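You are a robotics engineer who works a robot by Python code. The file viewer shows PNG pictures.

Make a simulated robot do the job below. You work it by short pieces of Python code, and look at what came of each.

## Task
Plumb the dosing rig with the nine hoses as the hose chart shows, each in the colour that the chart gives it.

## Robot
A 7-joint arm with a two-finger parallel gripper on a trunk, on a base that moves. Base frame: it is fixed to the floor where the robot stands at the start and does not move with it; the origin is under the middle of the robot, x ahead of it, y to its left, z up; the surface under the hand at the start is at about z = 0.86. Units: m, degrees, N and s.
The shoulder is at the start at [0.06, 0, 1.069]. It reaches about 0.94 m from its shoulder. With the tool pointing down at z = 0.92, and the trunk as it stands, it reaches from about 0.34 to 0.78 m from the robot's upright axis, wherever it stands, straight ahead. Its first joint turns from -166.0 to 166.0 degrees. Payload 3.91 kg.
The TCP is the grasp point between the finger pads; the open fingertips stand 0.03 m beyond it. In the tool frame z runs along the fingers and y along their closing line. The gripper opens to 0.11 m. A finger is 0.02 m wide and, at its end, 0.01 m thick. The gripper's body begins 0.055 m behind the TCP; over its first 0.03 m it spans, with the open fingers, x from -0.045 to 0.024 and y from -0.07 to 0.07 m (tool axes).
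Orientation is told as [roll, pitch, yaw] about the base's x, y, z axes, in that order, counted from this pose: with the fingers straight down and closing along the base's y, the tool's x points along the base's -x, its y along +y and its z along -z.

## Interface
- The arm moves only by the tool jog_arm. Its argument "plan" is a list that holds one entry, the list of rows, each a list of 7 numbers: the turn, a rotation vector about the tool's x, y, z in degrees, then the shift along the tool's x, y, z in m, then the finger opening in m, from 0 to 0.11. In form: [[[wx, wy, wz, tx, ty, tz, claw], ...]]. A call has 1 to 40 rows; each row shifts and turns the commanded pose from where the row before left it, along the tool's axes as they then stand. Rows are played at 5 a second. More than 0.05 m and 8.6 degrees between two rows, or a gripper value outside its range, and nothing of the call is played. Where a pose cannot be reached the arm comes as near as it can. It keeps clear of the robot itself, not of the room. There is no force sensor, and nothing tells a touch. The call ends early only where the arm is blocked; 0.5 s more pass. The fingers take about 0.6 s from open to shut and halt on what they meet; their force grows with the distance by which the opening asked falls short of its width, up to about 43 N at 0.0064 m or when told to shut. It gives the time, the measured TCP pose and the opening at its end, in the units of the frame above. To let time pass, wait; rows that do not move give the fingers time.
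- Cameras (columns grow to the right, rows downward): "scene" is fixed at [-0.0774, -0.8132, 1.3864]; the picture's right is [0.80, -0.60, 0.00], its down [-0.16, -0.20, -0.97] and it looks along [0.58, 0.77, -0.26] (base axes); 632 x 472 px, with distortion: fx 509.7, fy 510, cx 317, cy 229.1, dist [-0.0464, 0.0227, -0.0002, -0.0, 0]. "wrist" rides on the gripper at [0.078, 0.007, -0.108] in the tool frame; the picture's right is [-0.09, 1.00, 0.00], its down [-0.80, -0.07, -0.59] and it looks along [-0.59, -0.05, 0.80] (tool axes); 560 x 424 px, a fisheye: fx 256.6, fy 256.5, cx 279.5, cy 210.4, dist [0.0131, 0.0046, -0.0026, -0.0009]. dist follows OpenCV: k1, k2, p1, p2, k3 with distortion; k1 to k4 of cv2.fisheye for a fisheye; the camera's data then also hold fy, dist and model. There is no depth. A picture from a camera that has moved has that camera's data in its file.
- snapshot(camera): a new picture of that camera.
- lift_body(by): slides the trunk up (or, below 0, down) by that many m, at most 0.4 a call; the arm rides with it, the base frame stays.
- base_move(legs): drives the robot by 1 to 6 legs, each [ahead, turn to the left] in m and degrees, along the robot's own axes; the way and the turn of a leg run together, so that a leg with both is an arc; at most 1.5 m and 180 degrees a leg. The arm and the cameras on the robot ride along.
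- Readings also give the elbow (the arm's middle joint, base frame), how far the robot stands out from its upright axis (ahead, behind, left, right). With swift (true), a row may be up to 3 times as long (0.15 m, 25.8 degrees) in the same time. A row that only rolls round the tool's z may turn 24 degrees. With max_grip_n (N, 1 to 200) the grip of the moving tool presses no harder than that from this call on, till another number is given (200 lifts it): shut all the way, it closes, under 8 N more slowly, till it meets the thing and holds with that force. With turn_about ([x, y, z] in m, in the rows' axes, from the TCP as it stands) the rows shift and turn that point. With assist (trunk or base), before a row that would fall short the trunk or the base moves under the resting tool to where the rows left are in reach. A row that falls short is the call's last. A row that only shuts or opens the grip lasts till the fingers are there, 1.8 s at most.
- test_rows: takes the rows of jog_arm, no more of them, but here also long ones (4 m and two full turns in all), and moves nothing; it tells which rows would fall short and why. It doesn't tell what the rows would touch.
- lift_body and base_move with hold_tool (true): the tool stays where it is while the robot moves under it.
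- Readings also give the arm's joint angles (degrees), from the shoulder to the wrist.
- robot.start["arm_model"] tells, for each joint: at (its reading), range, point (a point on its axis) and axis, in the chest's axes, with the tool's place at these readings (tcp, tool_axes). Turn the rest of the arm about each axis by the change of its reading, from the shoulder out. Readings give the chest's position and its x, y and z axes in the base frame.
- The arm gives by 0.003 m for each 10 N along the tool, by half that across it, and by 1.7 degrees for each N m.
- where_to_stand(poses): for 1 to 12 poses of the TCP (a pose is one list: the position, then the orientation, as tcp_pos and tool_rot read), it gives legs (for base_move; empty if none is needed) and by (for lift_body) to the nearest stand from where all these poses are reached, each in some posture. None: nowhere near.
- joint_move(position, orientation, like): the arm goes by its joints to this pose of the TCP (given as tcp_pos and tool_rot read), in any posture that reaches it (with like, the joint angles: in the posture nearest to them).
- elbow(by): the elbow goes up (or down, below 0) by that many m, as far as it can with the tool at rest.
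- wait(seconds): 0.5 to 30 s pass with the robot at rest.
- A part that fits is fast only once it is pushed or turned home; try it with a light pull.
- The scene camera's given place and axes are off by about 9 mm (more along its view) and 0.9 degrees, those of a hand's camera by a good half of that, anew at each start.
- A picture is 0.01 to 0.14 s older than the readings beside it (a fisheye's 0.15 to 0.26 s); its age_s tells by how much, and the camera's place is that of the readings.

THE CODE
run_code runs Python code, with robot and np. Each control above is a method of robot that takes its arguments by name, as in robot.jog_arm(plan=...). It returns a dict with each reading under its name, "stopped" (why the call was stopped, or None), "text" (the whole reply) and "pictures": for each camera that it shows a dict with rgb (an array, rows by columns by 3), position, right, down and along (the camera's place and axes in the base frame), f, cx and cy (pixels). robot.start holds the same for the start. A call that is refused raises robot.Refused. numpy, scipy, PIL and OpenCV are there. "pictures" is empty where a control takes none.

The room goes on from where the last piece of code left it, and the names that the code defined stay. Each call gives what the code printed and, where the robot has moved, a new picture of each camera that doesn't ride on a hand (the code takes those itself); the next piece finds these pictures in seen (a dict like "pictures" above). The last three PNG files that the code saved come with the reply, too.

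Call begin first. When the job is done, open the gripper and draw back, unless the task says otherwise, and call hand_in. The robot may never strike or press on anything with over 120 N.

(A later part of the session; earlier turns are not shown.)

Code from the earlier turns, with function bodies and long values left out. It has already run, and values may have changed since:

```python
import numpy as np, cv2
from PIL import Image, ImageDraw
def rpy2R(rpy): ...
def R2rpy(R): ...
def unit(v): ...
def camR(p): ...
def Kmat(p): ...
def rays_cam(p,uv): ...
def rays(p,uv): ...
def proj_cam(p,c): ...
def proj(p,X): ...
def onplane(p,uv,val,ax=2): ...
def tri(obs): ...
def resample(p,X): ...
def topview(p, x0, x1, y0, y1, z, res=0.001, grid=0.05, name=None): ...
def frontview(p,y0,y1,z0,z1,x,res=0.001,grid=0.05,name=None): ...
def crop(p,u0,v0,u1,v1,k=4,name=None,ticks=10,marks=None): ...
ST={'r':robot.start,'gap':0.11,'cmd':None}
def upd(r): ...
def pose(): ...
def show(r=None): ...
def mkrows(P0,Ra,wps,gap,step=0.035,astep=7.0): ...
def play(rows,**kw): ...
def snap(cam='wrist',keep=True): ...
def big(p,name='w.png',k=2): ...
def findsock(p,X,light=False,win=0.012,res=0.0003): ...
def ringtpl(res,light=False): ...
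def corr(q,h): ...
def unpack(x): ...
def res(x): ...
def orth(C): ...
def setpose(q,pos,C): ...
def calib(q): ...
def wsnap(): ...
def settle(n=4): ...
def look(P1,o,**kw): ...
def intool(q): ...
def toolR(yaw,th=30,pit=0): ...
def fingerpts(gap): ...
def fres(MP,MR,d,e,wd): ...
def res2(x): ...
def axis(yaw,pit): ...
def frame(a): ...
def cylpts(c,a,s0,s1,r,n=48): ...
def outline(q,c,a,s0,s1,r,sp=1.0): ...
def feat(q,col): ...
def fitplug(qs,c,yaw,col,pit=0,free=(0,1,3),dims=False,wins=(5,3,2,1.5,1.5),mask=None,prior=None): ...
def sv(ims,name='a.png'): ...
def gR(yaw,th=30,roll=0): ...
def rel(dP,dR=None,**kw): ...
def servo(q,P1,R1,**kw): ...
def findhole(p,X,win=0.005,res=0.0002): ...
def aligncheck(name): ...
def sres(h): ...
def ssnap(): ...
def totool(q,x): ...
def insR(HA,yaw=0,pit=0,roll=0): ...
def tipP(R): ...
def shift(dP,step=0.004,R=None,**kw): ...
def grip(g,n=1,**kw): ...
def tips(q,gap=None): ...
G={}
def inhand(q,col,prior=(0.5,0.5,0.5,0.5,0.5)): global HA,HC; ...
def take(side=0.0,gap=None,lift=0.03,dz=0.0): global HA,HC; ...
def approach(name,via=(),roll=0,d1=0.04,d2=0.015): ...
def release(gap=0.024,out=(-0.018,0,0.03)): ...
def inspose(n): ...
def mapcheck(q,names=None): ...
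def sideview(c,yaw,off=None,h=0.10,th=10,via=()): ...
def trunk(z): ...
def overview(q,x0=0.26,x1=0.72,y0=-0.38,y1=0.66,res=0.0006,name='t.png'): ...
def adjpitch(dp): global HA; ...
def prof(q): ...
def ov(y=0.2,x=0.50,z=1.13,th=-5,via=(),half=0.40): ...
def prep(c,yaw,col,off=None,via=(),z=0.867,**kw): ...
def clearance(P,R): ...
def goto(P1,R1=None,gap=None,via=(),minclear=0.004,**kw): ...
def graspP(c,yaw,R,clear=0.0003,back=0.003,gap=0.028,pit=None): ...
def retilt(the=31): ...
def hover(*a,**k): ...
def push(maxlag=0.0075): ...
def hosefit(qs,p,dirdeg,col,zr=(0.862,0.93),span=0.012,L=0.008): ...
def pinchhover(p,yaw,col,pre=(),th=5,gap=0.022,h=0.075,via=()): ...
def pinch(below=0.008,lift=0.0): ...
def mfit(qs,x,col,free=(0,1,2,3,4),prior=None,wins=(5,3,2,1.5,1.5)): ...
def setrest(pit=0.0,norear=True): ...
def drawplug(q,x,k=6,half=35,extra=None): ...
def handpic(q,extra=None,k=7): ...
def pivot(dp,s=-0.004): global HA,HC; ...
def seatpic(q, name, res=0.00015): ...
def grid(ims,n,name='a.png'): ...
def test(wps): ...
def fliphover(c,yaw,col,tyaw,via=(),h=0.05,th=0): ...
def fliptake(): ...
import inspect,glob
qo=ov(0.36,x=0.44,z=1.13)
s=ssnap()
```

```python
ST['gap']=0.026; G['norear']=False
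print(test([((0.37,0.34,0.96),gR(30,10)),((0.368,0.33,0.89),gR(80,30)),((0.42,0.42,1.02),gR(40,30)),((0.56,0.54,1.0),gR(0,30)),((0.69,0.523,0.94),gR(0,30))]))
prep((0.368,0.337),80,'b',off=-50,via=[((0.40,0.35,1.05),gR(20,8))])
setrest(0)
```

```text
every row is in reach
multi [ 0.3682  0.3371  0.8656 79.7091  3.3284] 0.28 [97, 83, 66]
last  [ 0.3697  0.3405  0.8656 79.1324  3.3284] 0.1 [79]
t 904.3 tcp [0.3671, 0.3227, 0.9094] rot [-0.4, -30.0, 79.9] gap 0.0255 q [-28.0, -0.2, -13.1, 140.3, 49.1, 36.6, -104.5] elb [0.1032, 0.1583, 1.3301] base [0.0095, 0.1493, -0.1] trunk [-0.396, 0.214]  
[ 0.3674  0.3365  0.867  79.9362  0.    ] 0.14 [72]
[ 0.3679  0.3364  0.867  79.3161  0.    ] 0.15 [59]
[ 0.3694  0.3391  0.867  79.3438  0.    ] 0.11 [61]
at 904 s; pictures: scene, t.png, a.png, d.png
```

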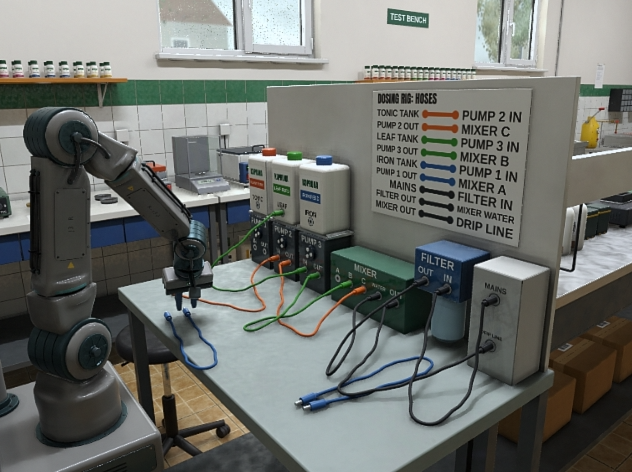

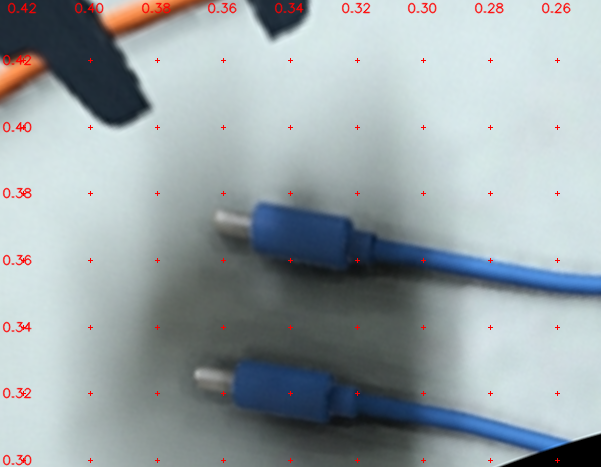

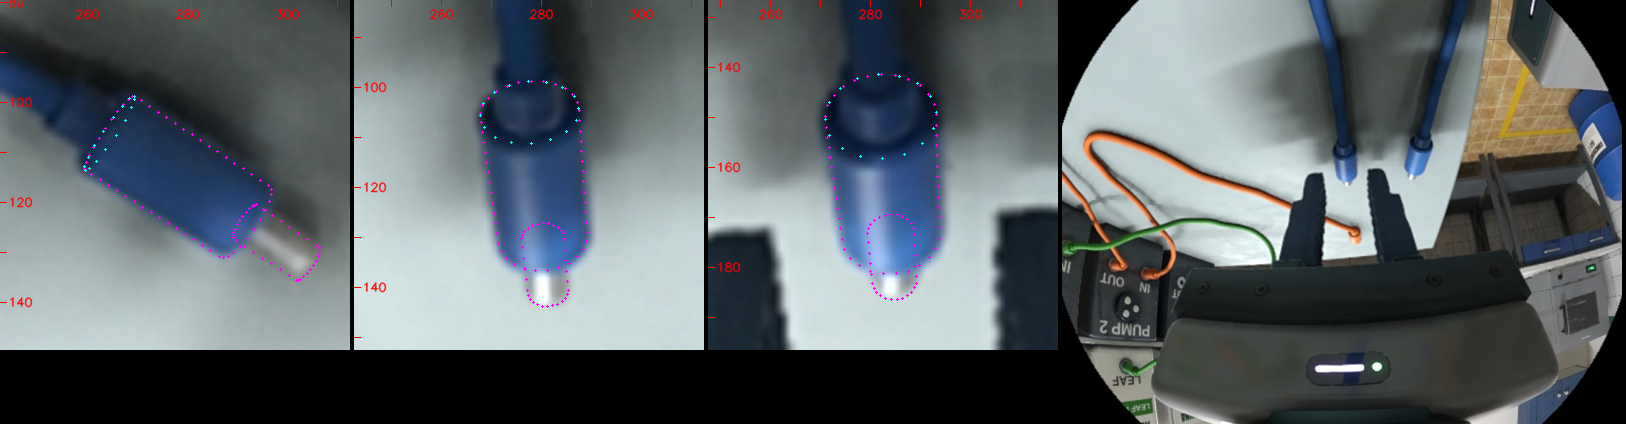

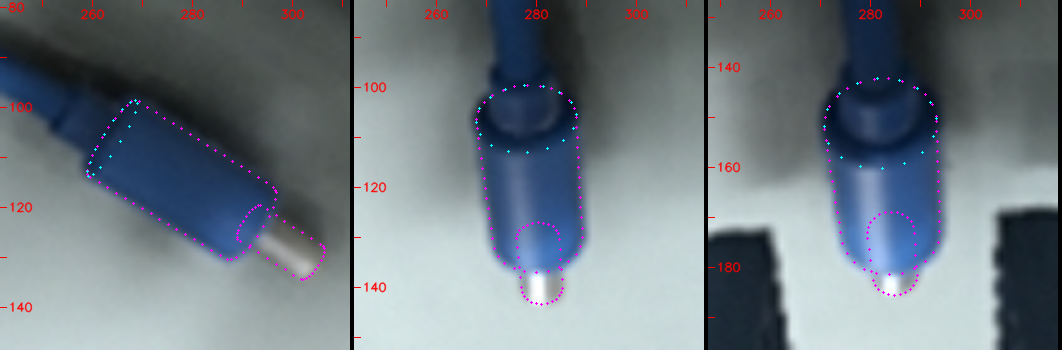

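```python
take()
```

```text
down: off by [-1.4  0.6  0.4]
x3 [ 0.3685  0.3393  0.867  79.057   0.    ] 0.1 [61]
in tool [ 0.0009 -0.0007  0.0281] [-0.8642 -0.0107  0.5031]
t 908.0 tcp [0.3655, 0.3253, 0.9217] rot [0.2, -30.3, 79.2] gap 0.0134 q [-28.0, -1.8, -12.6, 139.3, 46.6, 38.0, -100.4] elb [0.0905, 0.1523, 1.3304] base [0.0095, 0.1493, -0.1] trunk [-0.396, 0.214]  
in hand change mm [-0.2  0.   0.1] pitch 0.3 0.17 [18]
at 908 s; pictures: scene, a.png
```

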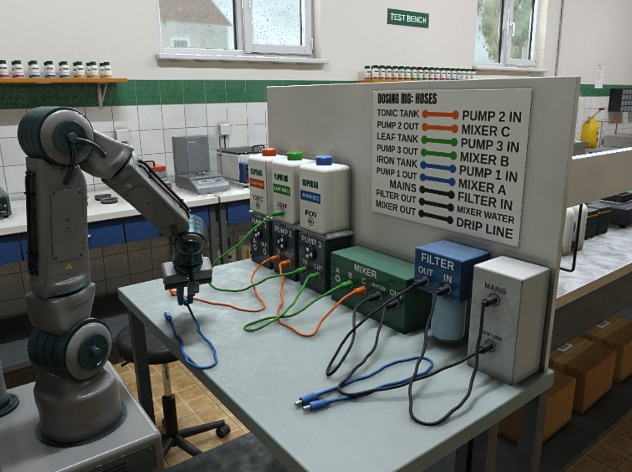

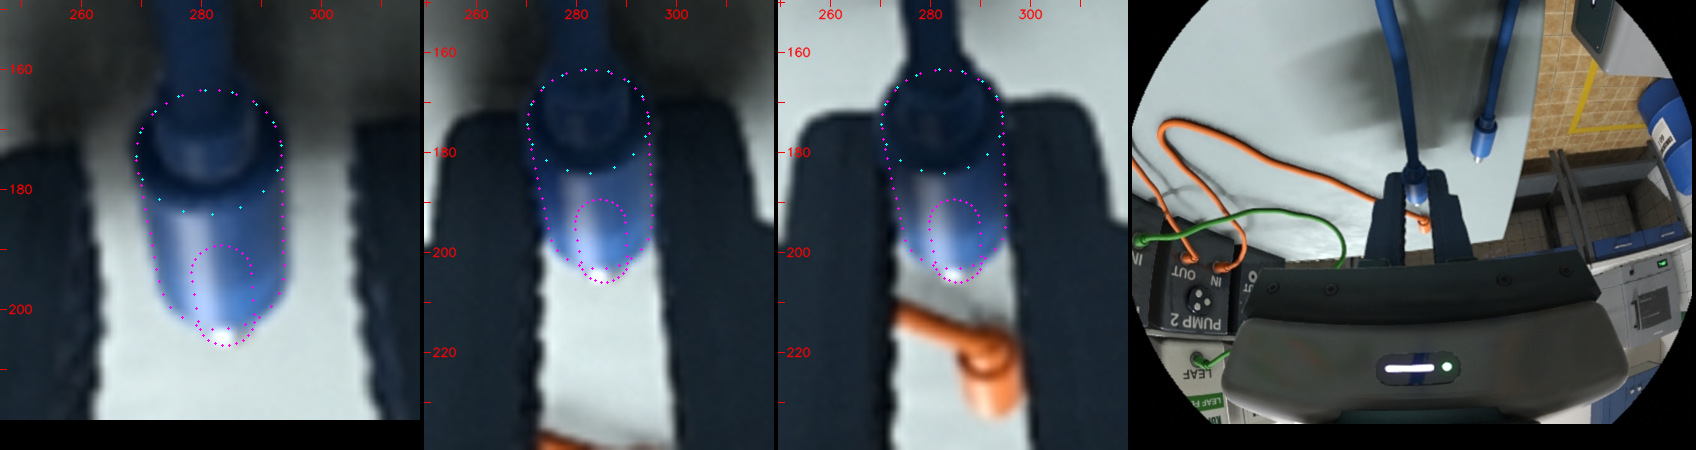

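```python
goto((0.46,0.55,1.0),gR(10,30),via=[((0.38,0.35,0.99),gR(70,30)),((0.41,0.45,1.01),gR(40,30))],step=0.03,fix=0)
goto((0.58,0.545,0.97),gR(0,30),step=0.025,fix=0); settle(); show()
q=wsnap(); sv([q['rgb'],handpic(q,k=5)]); s=ssnap(); crop(s,130,180,400,390,4,'b.png')
```

```text
t 914.3 tcp [0.5803, 0.5451, 0.9694] rot [0.1, -30.1, 0.1] gap 0.0134 q [-43.3, 32.1, 1.1, 81.5, -28.9, 47.4, 60.0] elb [0.2327, 0.3103, 1.2518] base [0.0095, 0.1493, -0.1] trunk [-0.396, 0.214]
at 914 s; pictures: scene, a.png, b.png
```

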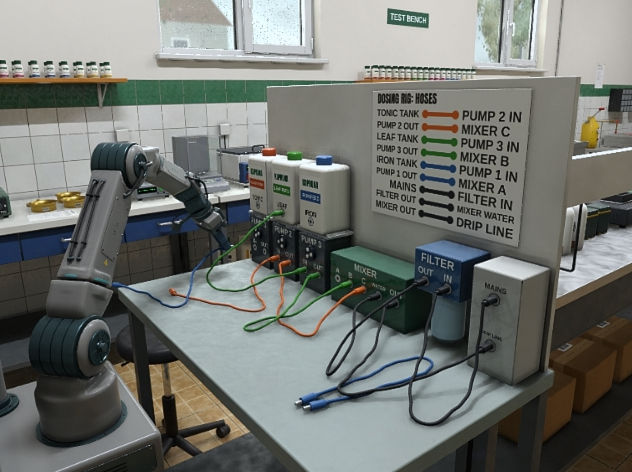

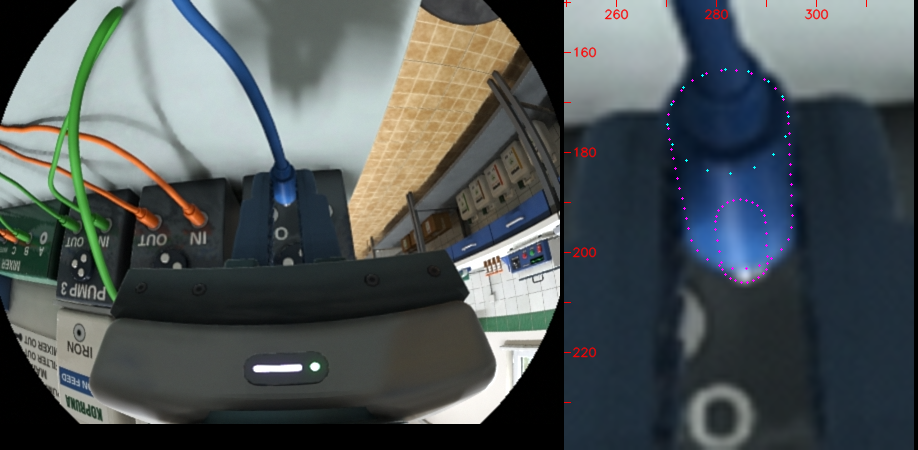

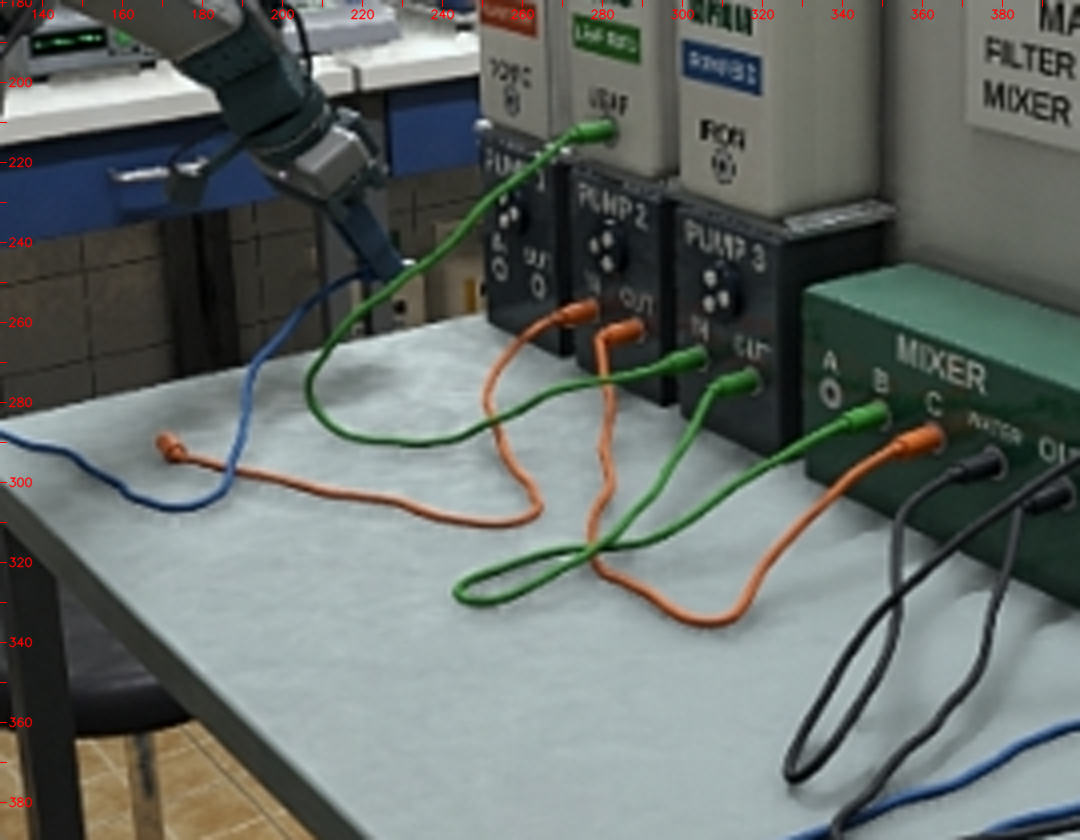

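```python
approach('P1OUT',d1=0.04,d2=0.022)
s=ssnap(); crop(s,90,180,360,390,4,'a.png')
```

```text
P1OUT hole-map [0.  0.8 1.2] score 0.98 hole-tip [40.3  1.3 -0.3] axis yaw -0.2 pitch 0.1
P1OUT hole-map [0.  1.2 0.6] score 0.98 hole-tip [22.6 -0.1  0.2] axis yaw 0.2 pitch -0.1
t 917.5 tcp [0.653, 0.5235, 0.9384] rot [0.3, -30.1, 0.1] gap 0.0134 q [-36.7, 40.1, 1.8, 72.6, -26.8, 45.5, 52.9] elb [0.287, 0.3132, 1.2172] base [0.0095, 0.1493, -0.1] trunk [-0.396, 0.214]  
in hand change mm [-0.   0.   0.7] pitch 1.0 0.78 [16]
at 917 s; pictures: scene, b.png, a.png
```

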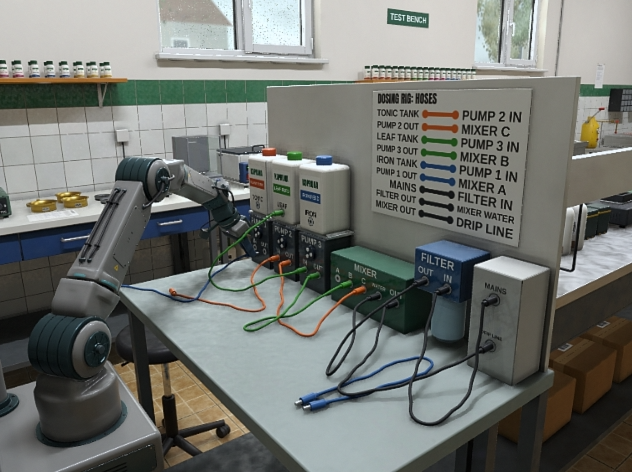

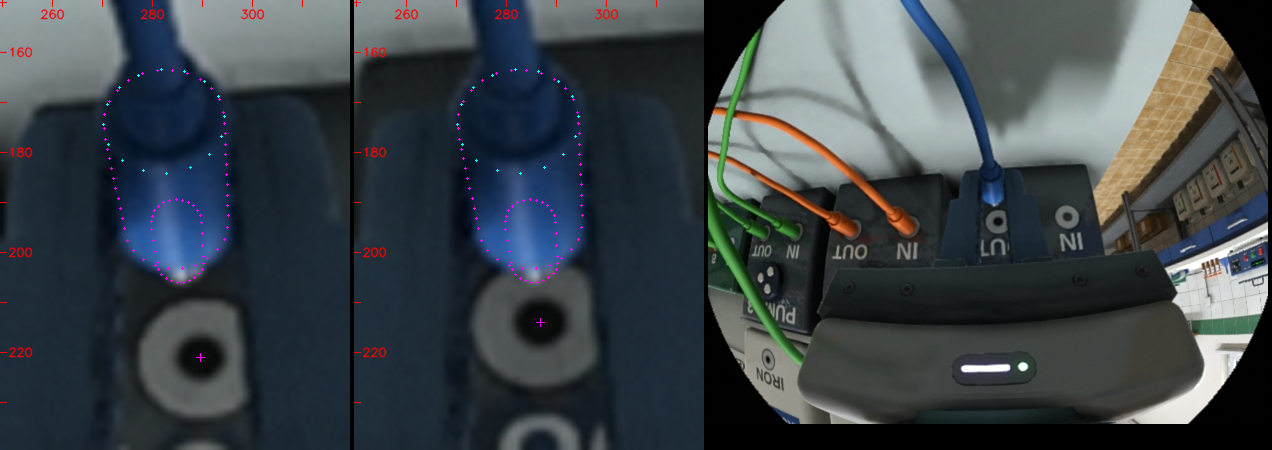

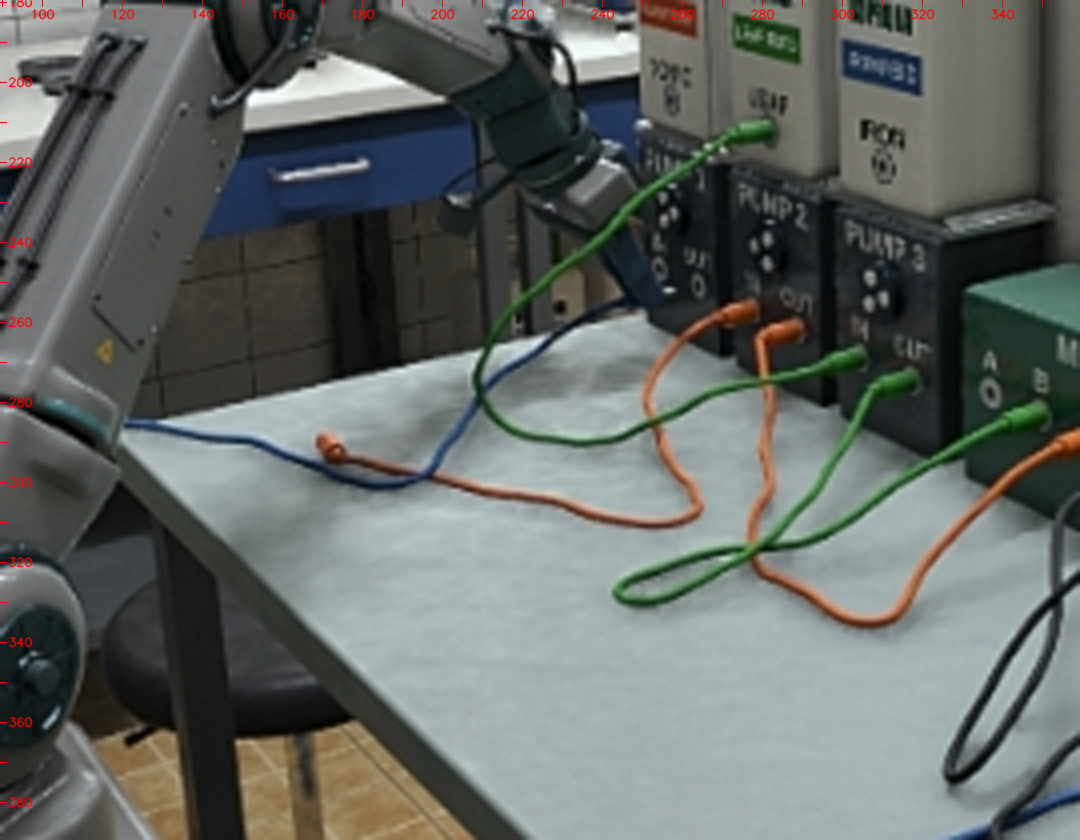

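```python
G['d'][2]-=0.0003
ok=push()
if ok: release()
show()
```

```text
cmd 5.0 depth 4.6 lag [0.4 1.1 0.1] [0.2, -30.0, 0.0] 0.0134 
 cmd 16.5 depth 13.5 lag [ 3.   0.5 -0.3] [0.0, -29.7, -0.1] 0.0134 
 cmd 18.5 depth 13.8 lag [ 4.7  0.5 -0.4] [-0.1, -29.6, -0.1] 0.0134 
 cmd 20.5 depth 13.9 lag [ 6.6  0.3 -0.5] [-0.3, -29.3, -0.2] 0.0134 
 cmd 11.9 depth 13.4 lag [-1.5  0.4  0.1] [0.1, -30.5, -0.3] 0.0134 
 cmd 13.9 depth 13.5 lag [0.4 0.4 0. ] [-0.2, -30.3, -0.3] 0.0134 
HOME
seated: centre off mm [4.2 0.1 0. ] 0.45 [56]
t 932.6 tcp [0.672, 0.5243, 0.9691] rot [0.3, -29.8, 0.1] gap 0.0244 q [-35.2, 41.7, 2.9, 64.7, -24.7, 51.4, 48.5] elb [0.2955, 0.3156, 1.2094] base [0.0095, 0.1493, -0.1] trunk [-0.396, 0.214]
at 933 s; pictures: scene, c.png
```

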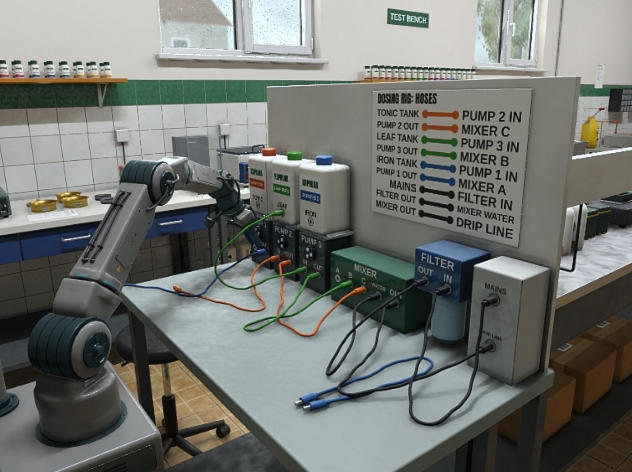

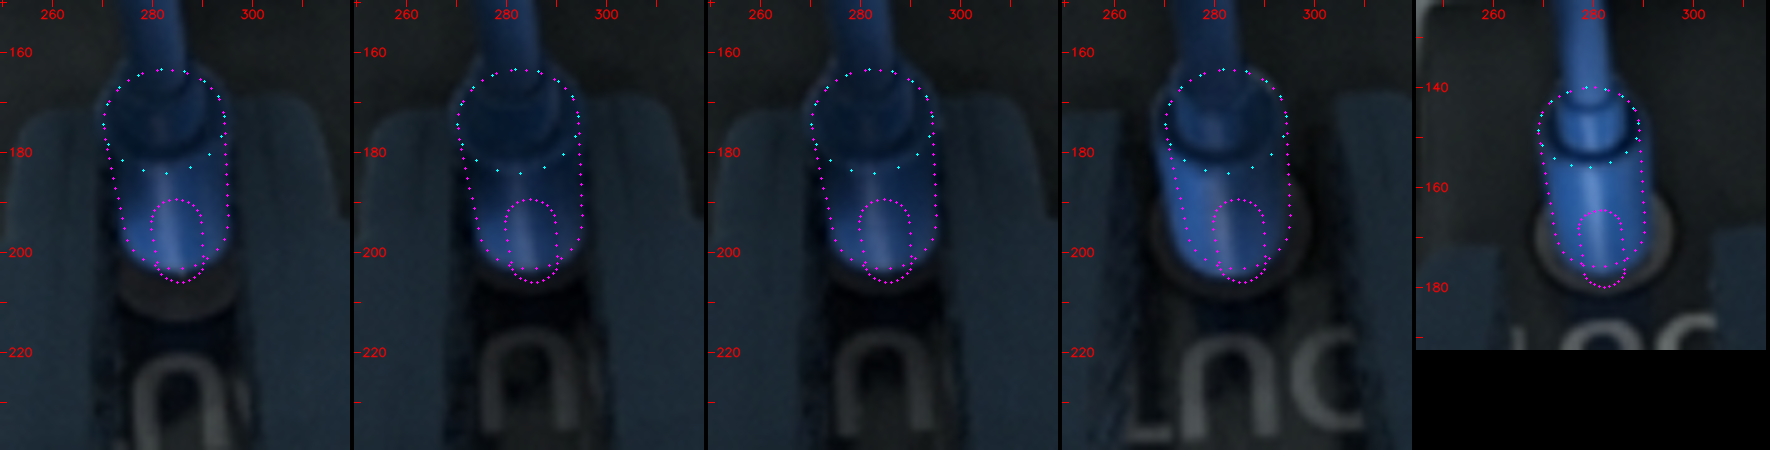

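```python
goto((0.50,0.55,1.06),gR(0,20),via=[((0.60,0.545,1.01),gR(0,28))],fix=0)
ST['gap']=0.11
goto((0.38,0.52,1.07),gR(20,0),fix=0); settle(); qo=wsnap()
topview(qo,0.2,0.6,0.3,0.75,0.867,res=0.0005,grid=0.05,name='t.png'); sv([qo['rgb']]); show()
s=ssnap(); crop(s,90,180,360,390,4,'b.png')
```

```text
t 936.9 tcp [0.3788, 0.5201, 1.0705] rot [0.0, 0.1, 20.0] gap 0.1102 q [-38.9, 15.5, 14.1, 86.1, -3.7, 79.0, 33.2] elb [0.1689, 0.2414, 1.3039] base [0.0095, 0.1493, -0.1] trunk [-0.396, 0.214]
at 937 s; pictures: scene, t.png, a.png, b.png
```

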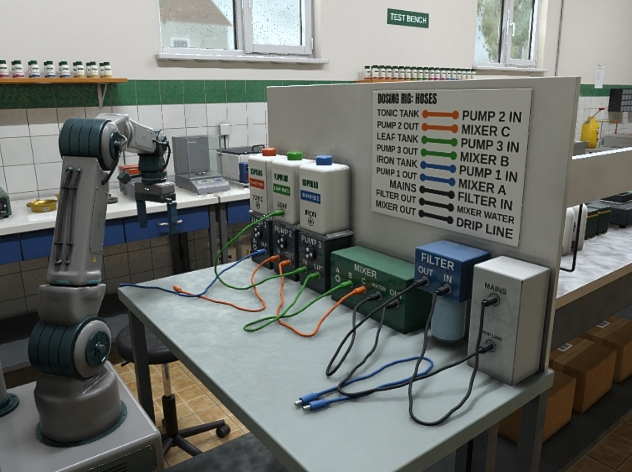

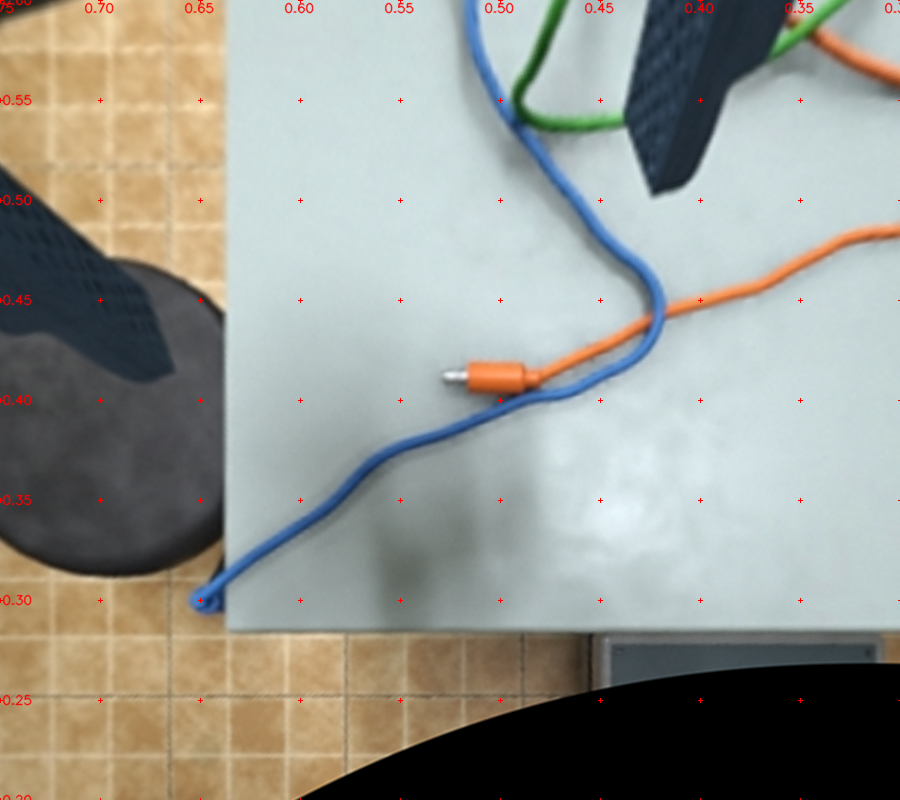

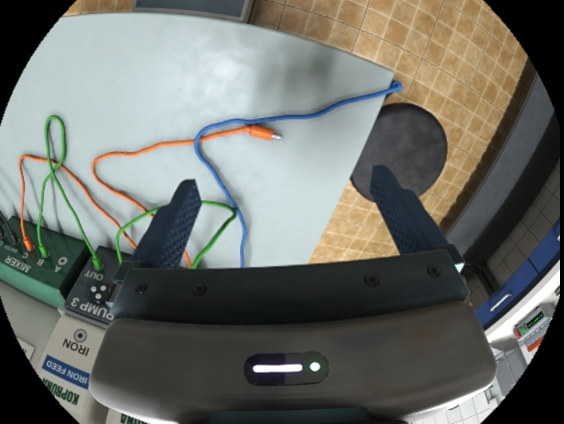

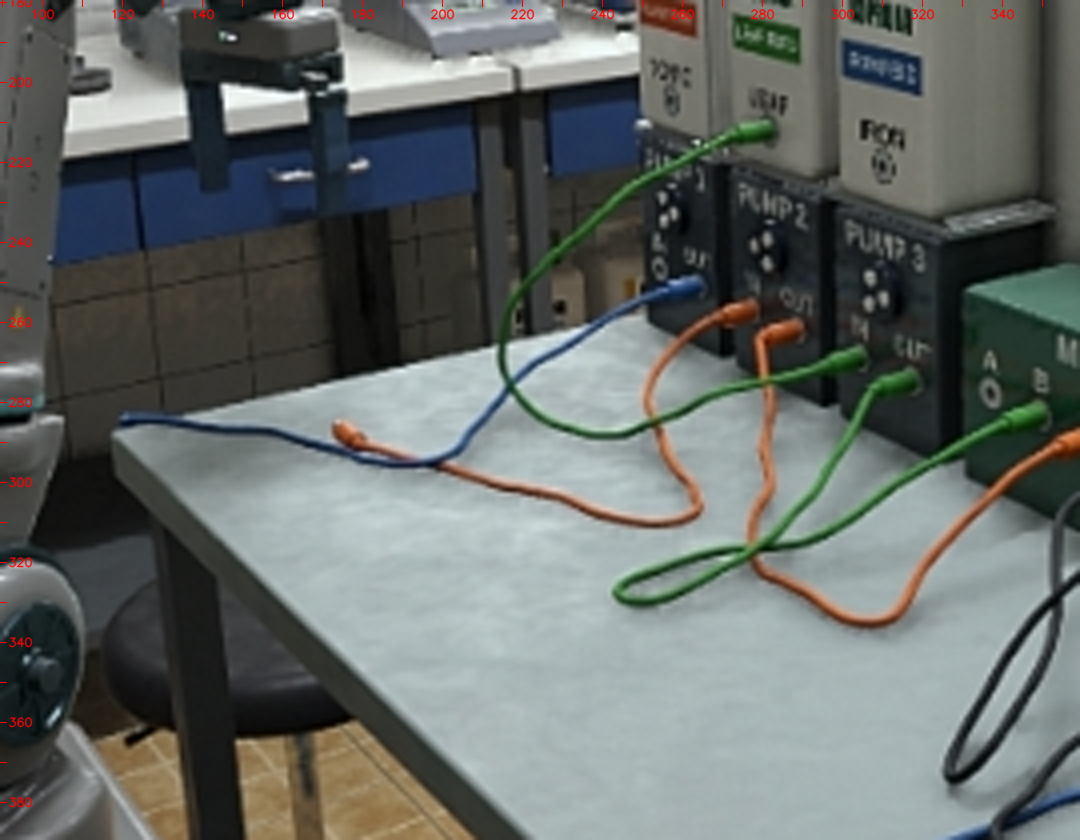

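```python
print(test([((0.35,0.58,1.0),gR(-30,5)),((0.334,0.60,0.89),gR(-57,5)),((0.33,0.59,0.98),gR(-57,5)),((0.32,0.43,0.99),gR(0,5)),((0.38,0.22,0.97),gR(70,5)),((0.38,0.24,0.89),gR(70,5))]))
s=ssnap()
q=pinchhover((0.334,0.60),-57,'b',pre=[qo,s],gap=0.024,via=[((0.35,0.58,1.02),gR(-25,5))])
```

```text
every row is in reach
hose at [0.3374 0.6022 0.862 ] 0.58
t 940.7 tcp [0.3319, 0.603, 0.9647] rot [0.2, -5.1, -56.9] gap 0.0237 q [-59.1, 25.8, 3.4, 88.1, -6.5, 68.5, 121.4] elb [0.1688, 0.3194, 1.2757] base [0.0095, 0.1493, -0.1] trunk [-0.396, 0.214]
at 941 s; pictures: scene, a.png
```

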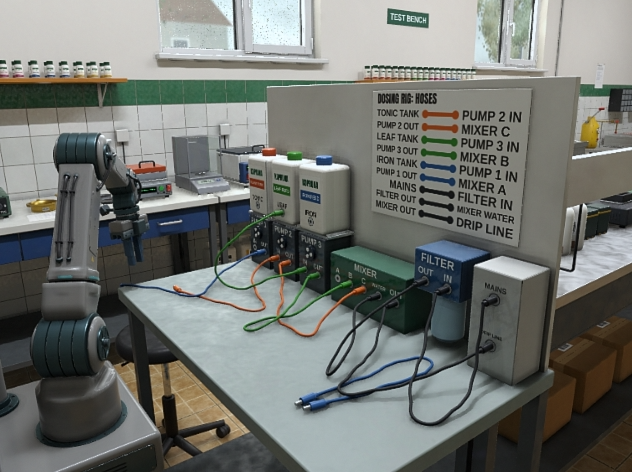

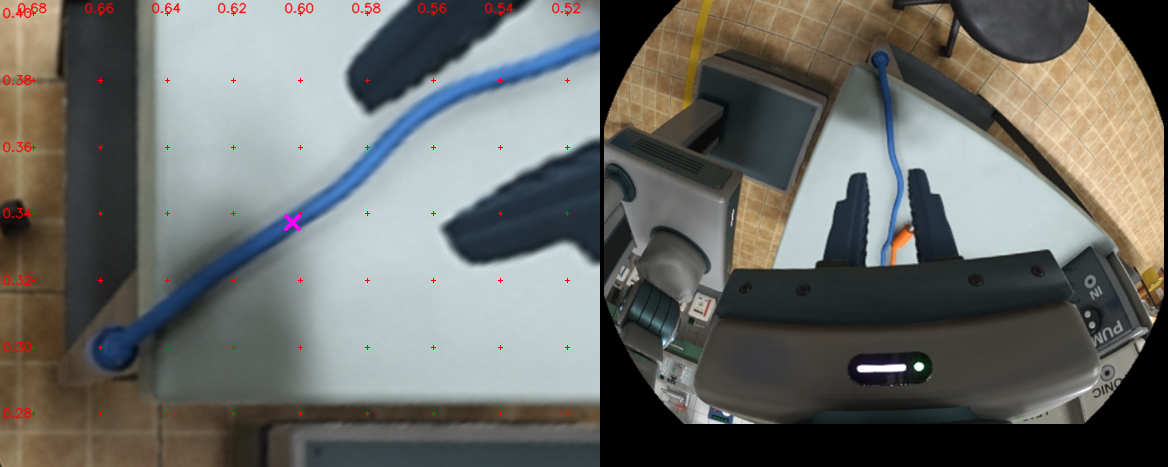

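```python
pinch()
rel([0,0.004,0.03],step=0.01); rel([0,0,0.06],step=0.015); settle(); show()
q=wsnap(); sv([G['qp']['rgb'],q['rgb']]); s=ssnap(); crop(s,90,180,360,390,4,'b.png')
```

```text
off [ 0.7 -1.   1.1]
t 946.2 tcp [0.3364, 0.6045, 0.8936] rot [-0.1, -5.0, -57.2] gap 0.0054 q [-59.1, 30.5, 2.9, 93.0, -6.8, 59.1, 122.2] elb [0.1826, 0.3405, 1.2602] base [0.0095, 0.1493, -0.1] trunk [-0.396, 0.214]  
t 949.9 tcp [0.3368, 0.6088, 0.9815] rot [-0.1, -4.9, -57.2] gap 0.0051 q [-59.2, 26.1, 3.0, 84.6, -5.9, 71.8, 121.0] elb [0.1681, 0.3185, 1.2733] base [0.0095, 0.1493, -0.1] trunk [-0.396, 0.214]
at 950 s; pictures: scene, a.png, b.png
```

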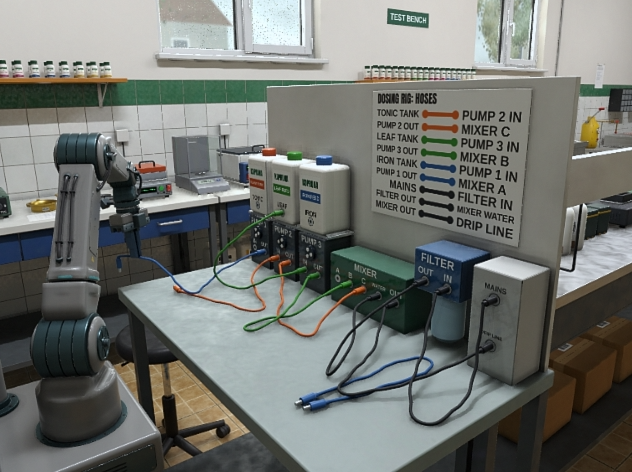

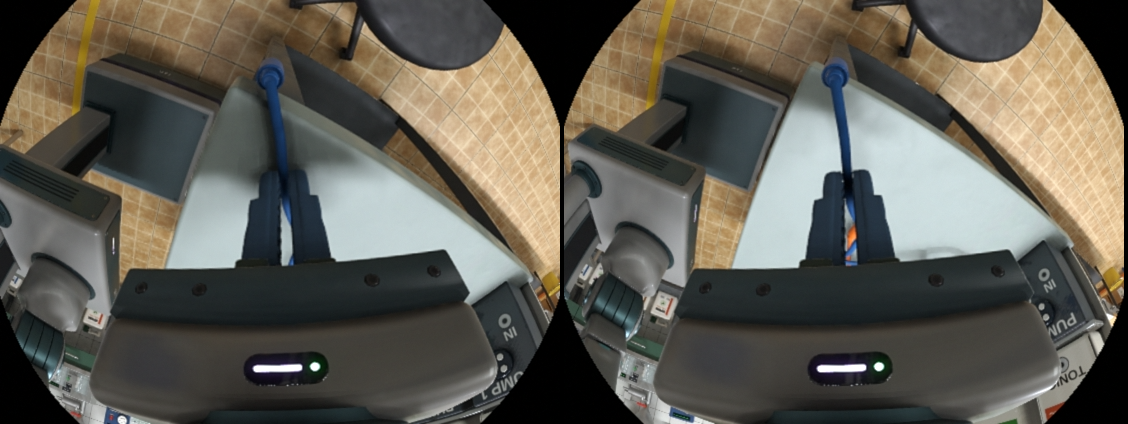

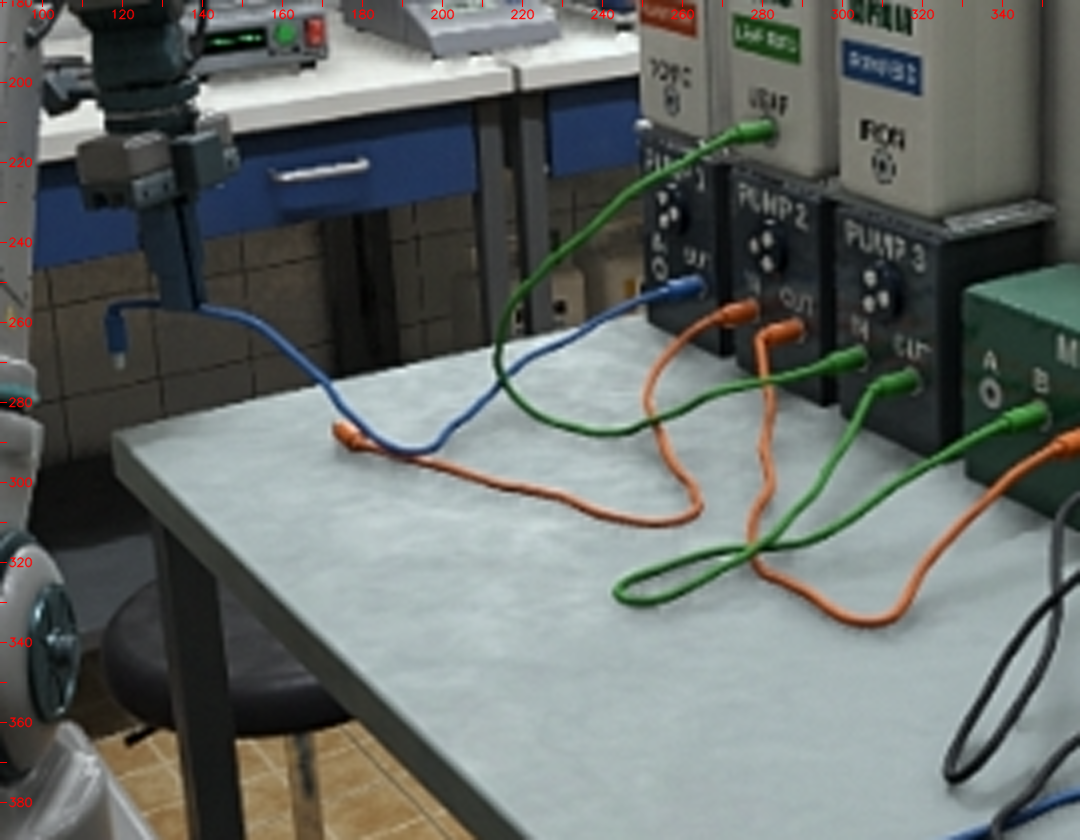

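```python
goto((0.385,0.245,1.0),gR(75,5),via=[((0.335,0.59,1.05),gR(-50,5)),((0.31,0.47,1.07),gR(0,5)),((0.34,0.33,1.05),gR(45,5))],step=0.025,fix=0); settle(); show()
q=wsnap(); sv([q['rgb']]); s=ssnap(); crop(s,90,180,360,390,4,'b.png')
```

```text
t 955.7 tcp [0.3846, 0.2434, 1.0012] rot [0.1, -5.0, 75.1] gap 0.0051 q [-37.3, -6.9, -21.4, 123.7, 2.2, 60.1, -60.2] elb [0.0673, 0.1289, 1.3316] base [0.0095, 0.1493, -0.1] trunk [-0.396, 0.214]
at 956 s; pictures: scene, a.png, b.png
```

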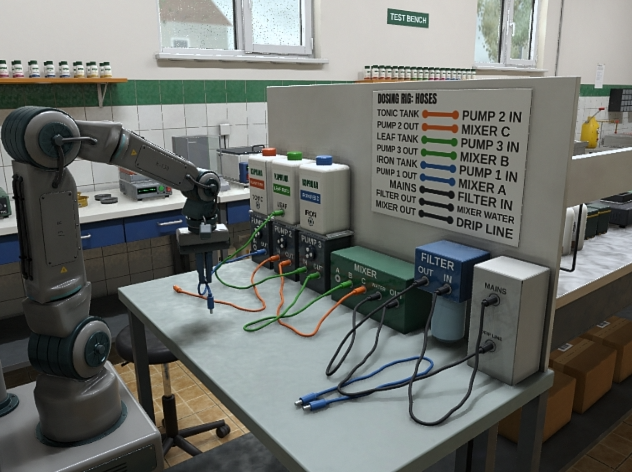

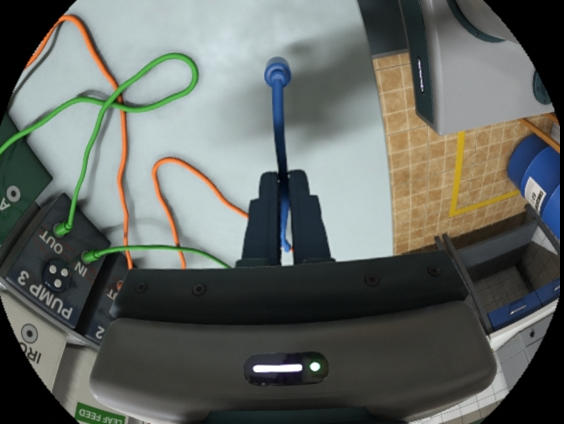

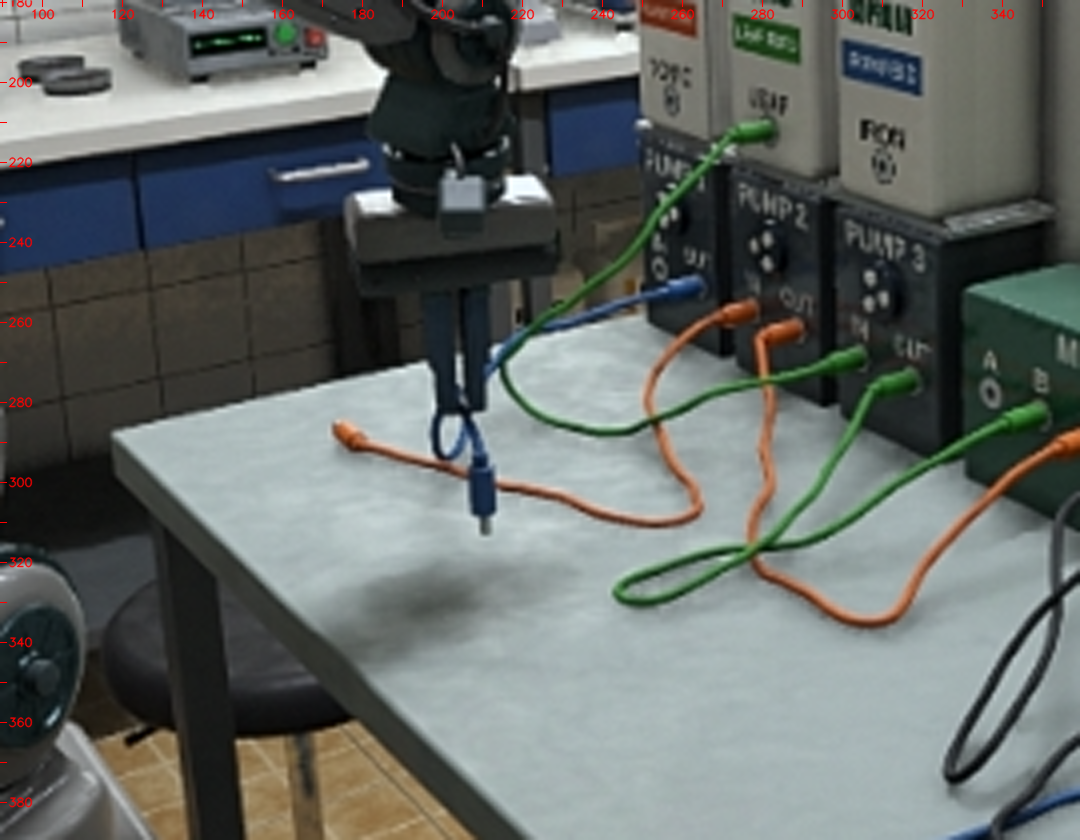

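```python
R=gR(75,5); a=axis(75,0)
P0=np.array([0.385,0.245,0.955])
goto(P0,R,step=0.015,fix=0)
goto(P0+a*0.055+[0,0,-0.058],R,via=[(P0+a*0.025+[0,0,-0.02],R)],step=0.006,fix=0); settle(); q0=wsnap()
grip(0.024,max_grip_n=200); settle(); rel([0,0,0.07],step=0.015); settle(); q=wsnap(); show()
im=topview(q,0.28,0.48,0.10,0.36,0.867,res=0.0003,grid=0.02,name='t.png')
sv([q0['rgb'],q['rgb']]); s=ssnap(); crop(s,90,180,360,390,4,'b.png')
```

```text
t 964.8 tcp [0.4016, 0.2981, 0.9668] rot [-0.3, -5.0, 74.9] gap 0.0241 q [-39.4, 0.6, -17.4, 122.5, 4.9, 53.8, -55.7] elb [0.1035, 0.1652, 1.3296] base [0.0095, 0.1493, -0.1] trunk [-0.396, 0.214]
at 965 s; pictures: scene, t.png, a.png, b.png
```

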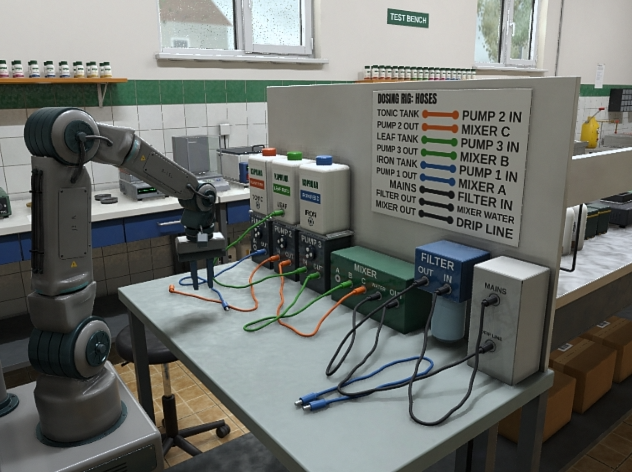

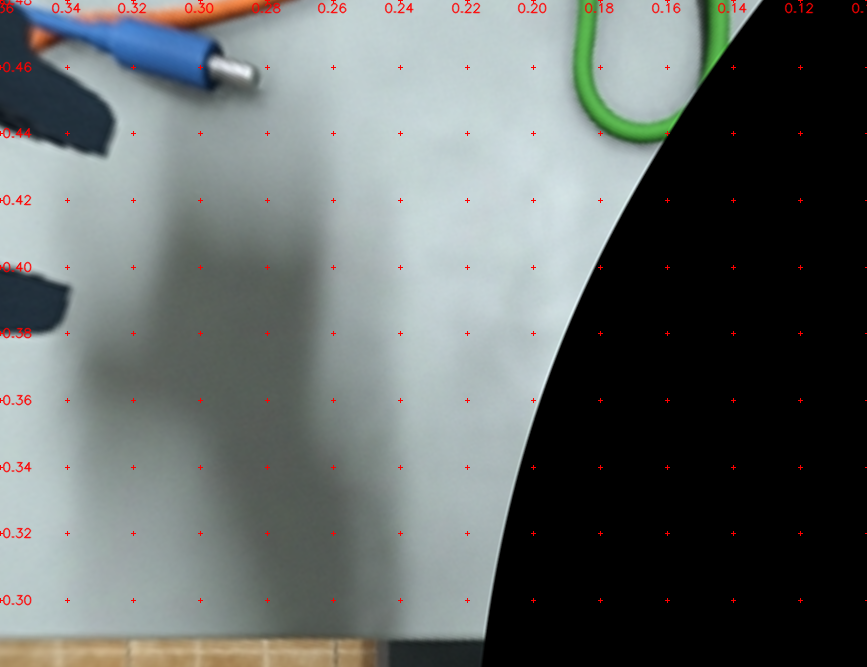

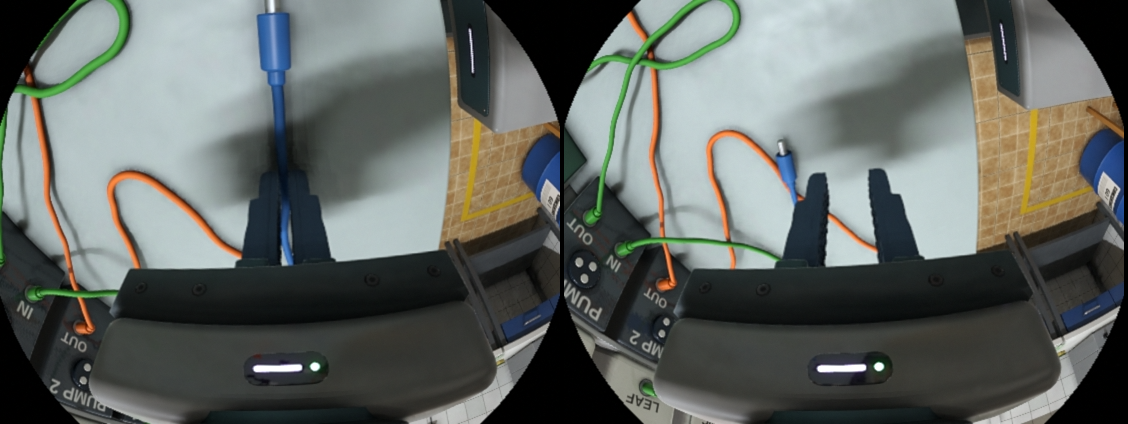

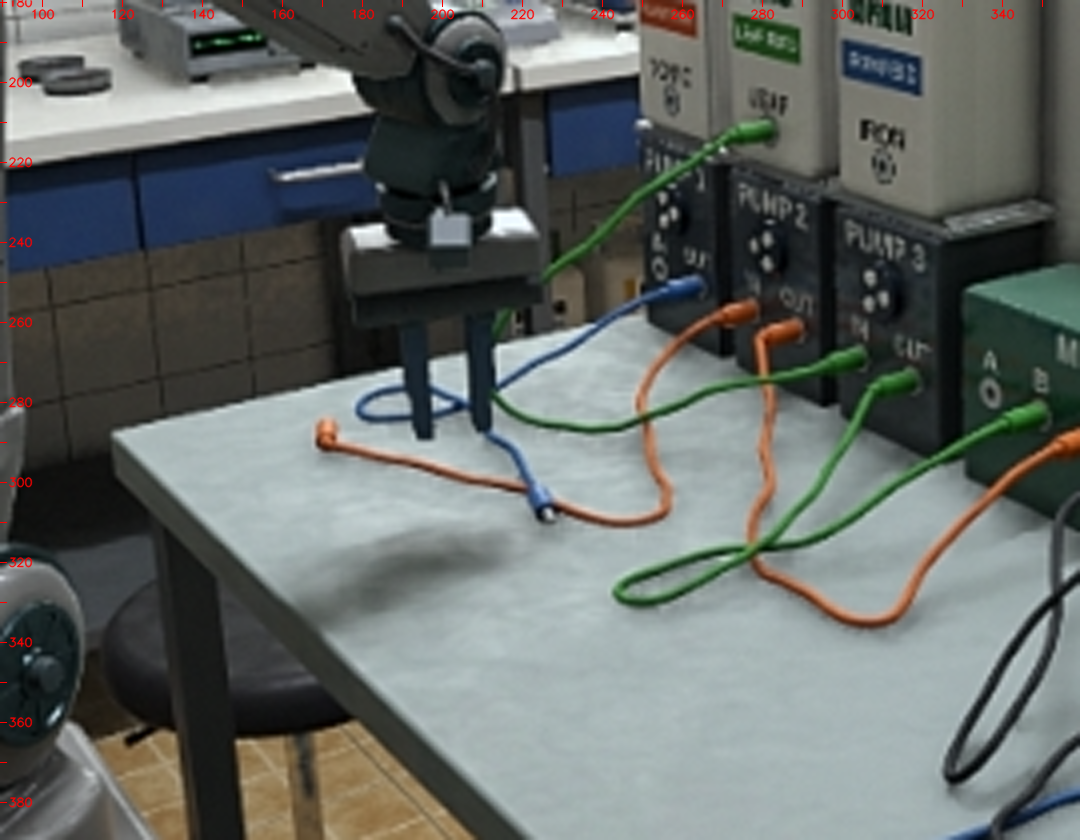

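```python
ST['gap']=0.11
goto((0.46,0.33,1.05),gR(0,0),via=[((0.40,0.30,1.04),gR(60,5))],fix=0); settle(); qo=wsnap()
topview(qo,0.30,0.66,0.14,0.64,0.867,res=0.0004,grid=0.02,name='t.png'); sv([qo['rgb']]); show()
s=ssnap(); crop(s,130,200,330,350,5,'b.png')
```

```text
t 968.7 tcp [0.4601, 0.3303, 1.0505] rot [-0.2, 0.1, 0.1] gap 0.1099 q [-38.6, 8.1, -15.2, 99.3, 2.1, 73.1, 22.7] elb [0.1433, 0.1933, 1.3203] base [0.0095, 0.1493, -0.1] trunk [-0.396, 0.214]
at 969 s; pictures: scene, t.png, a.png, b.png
```

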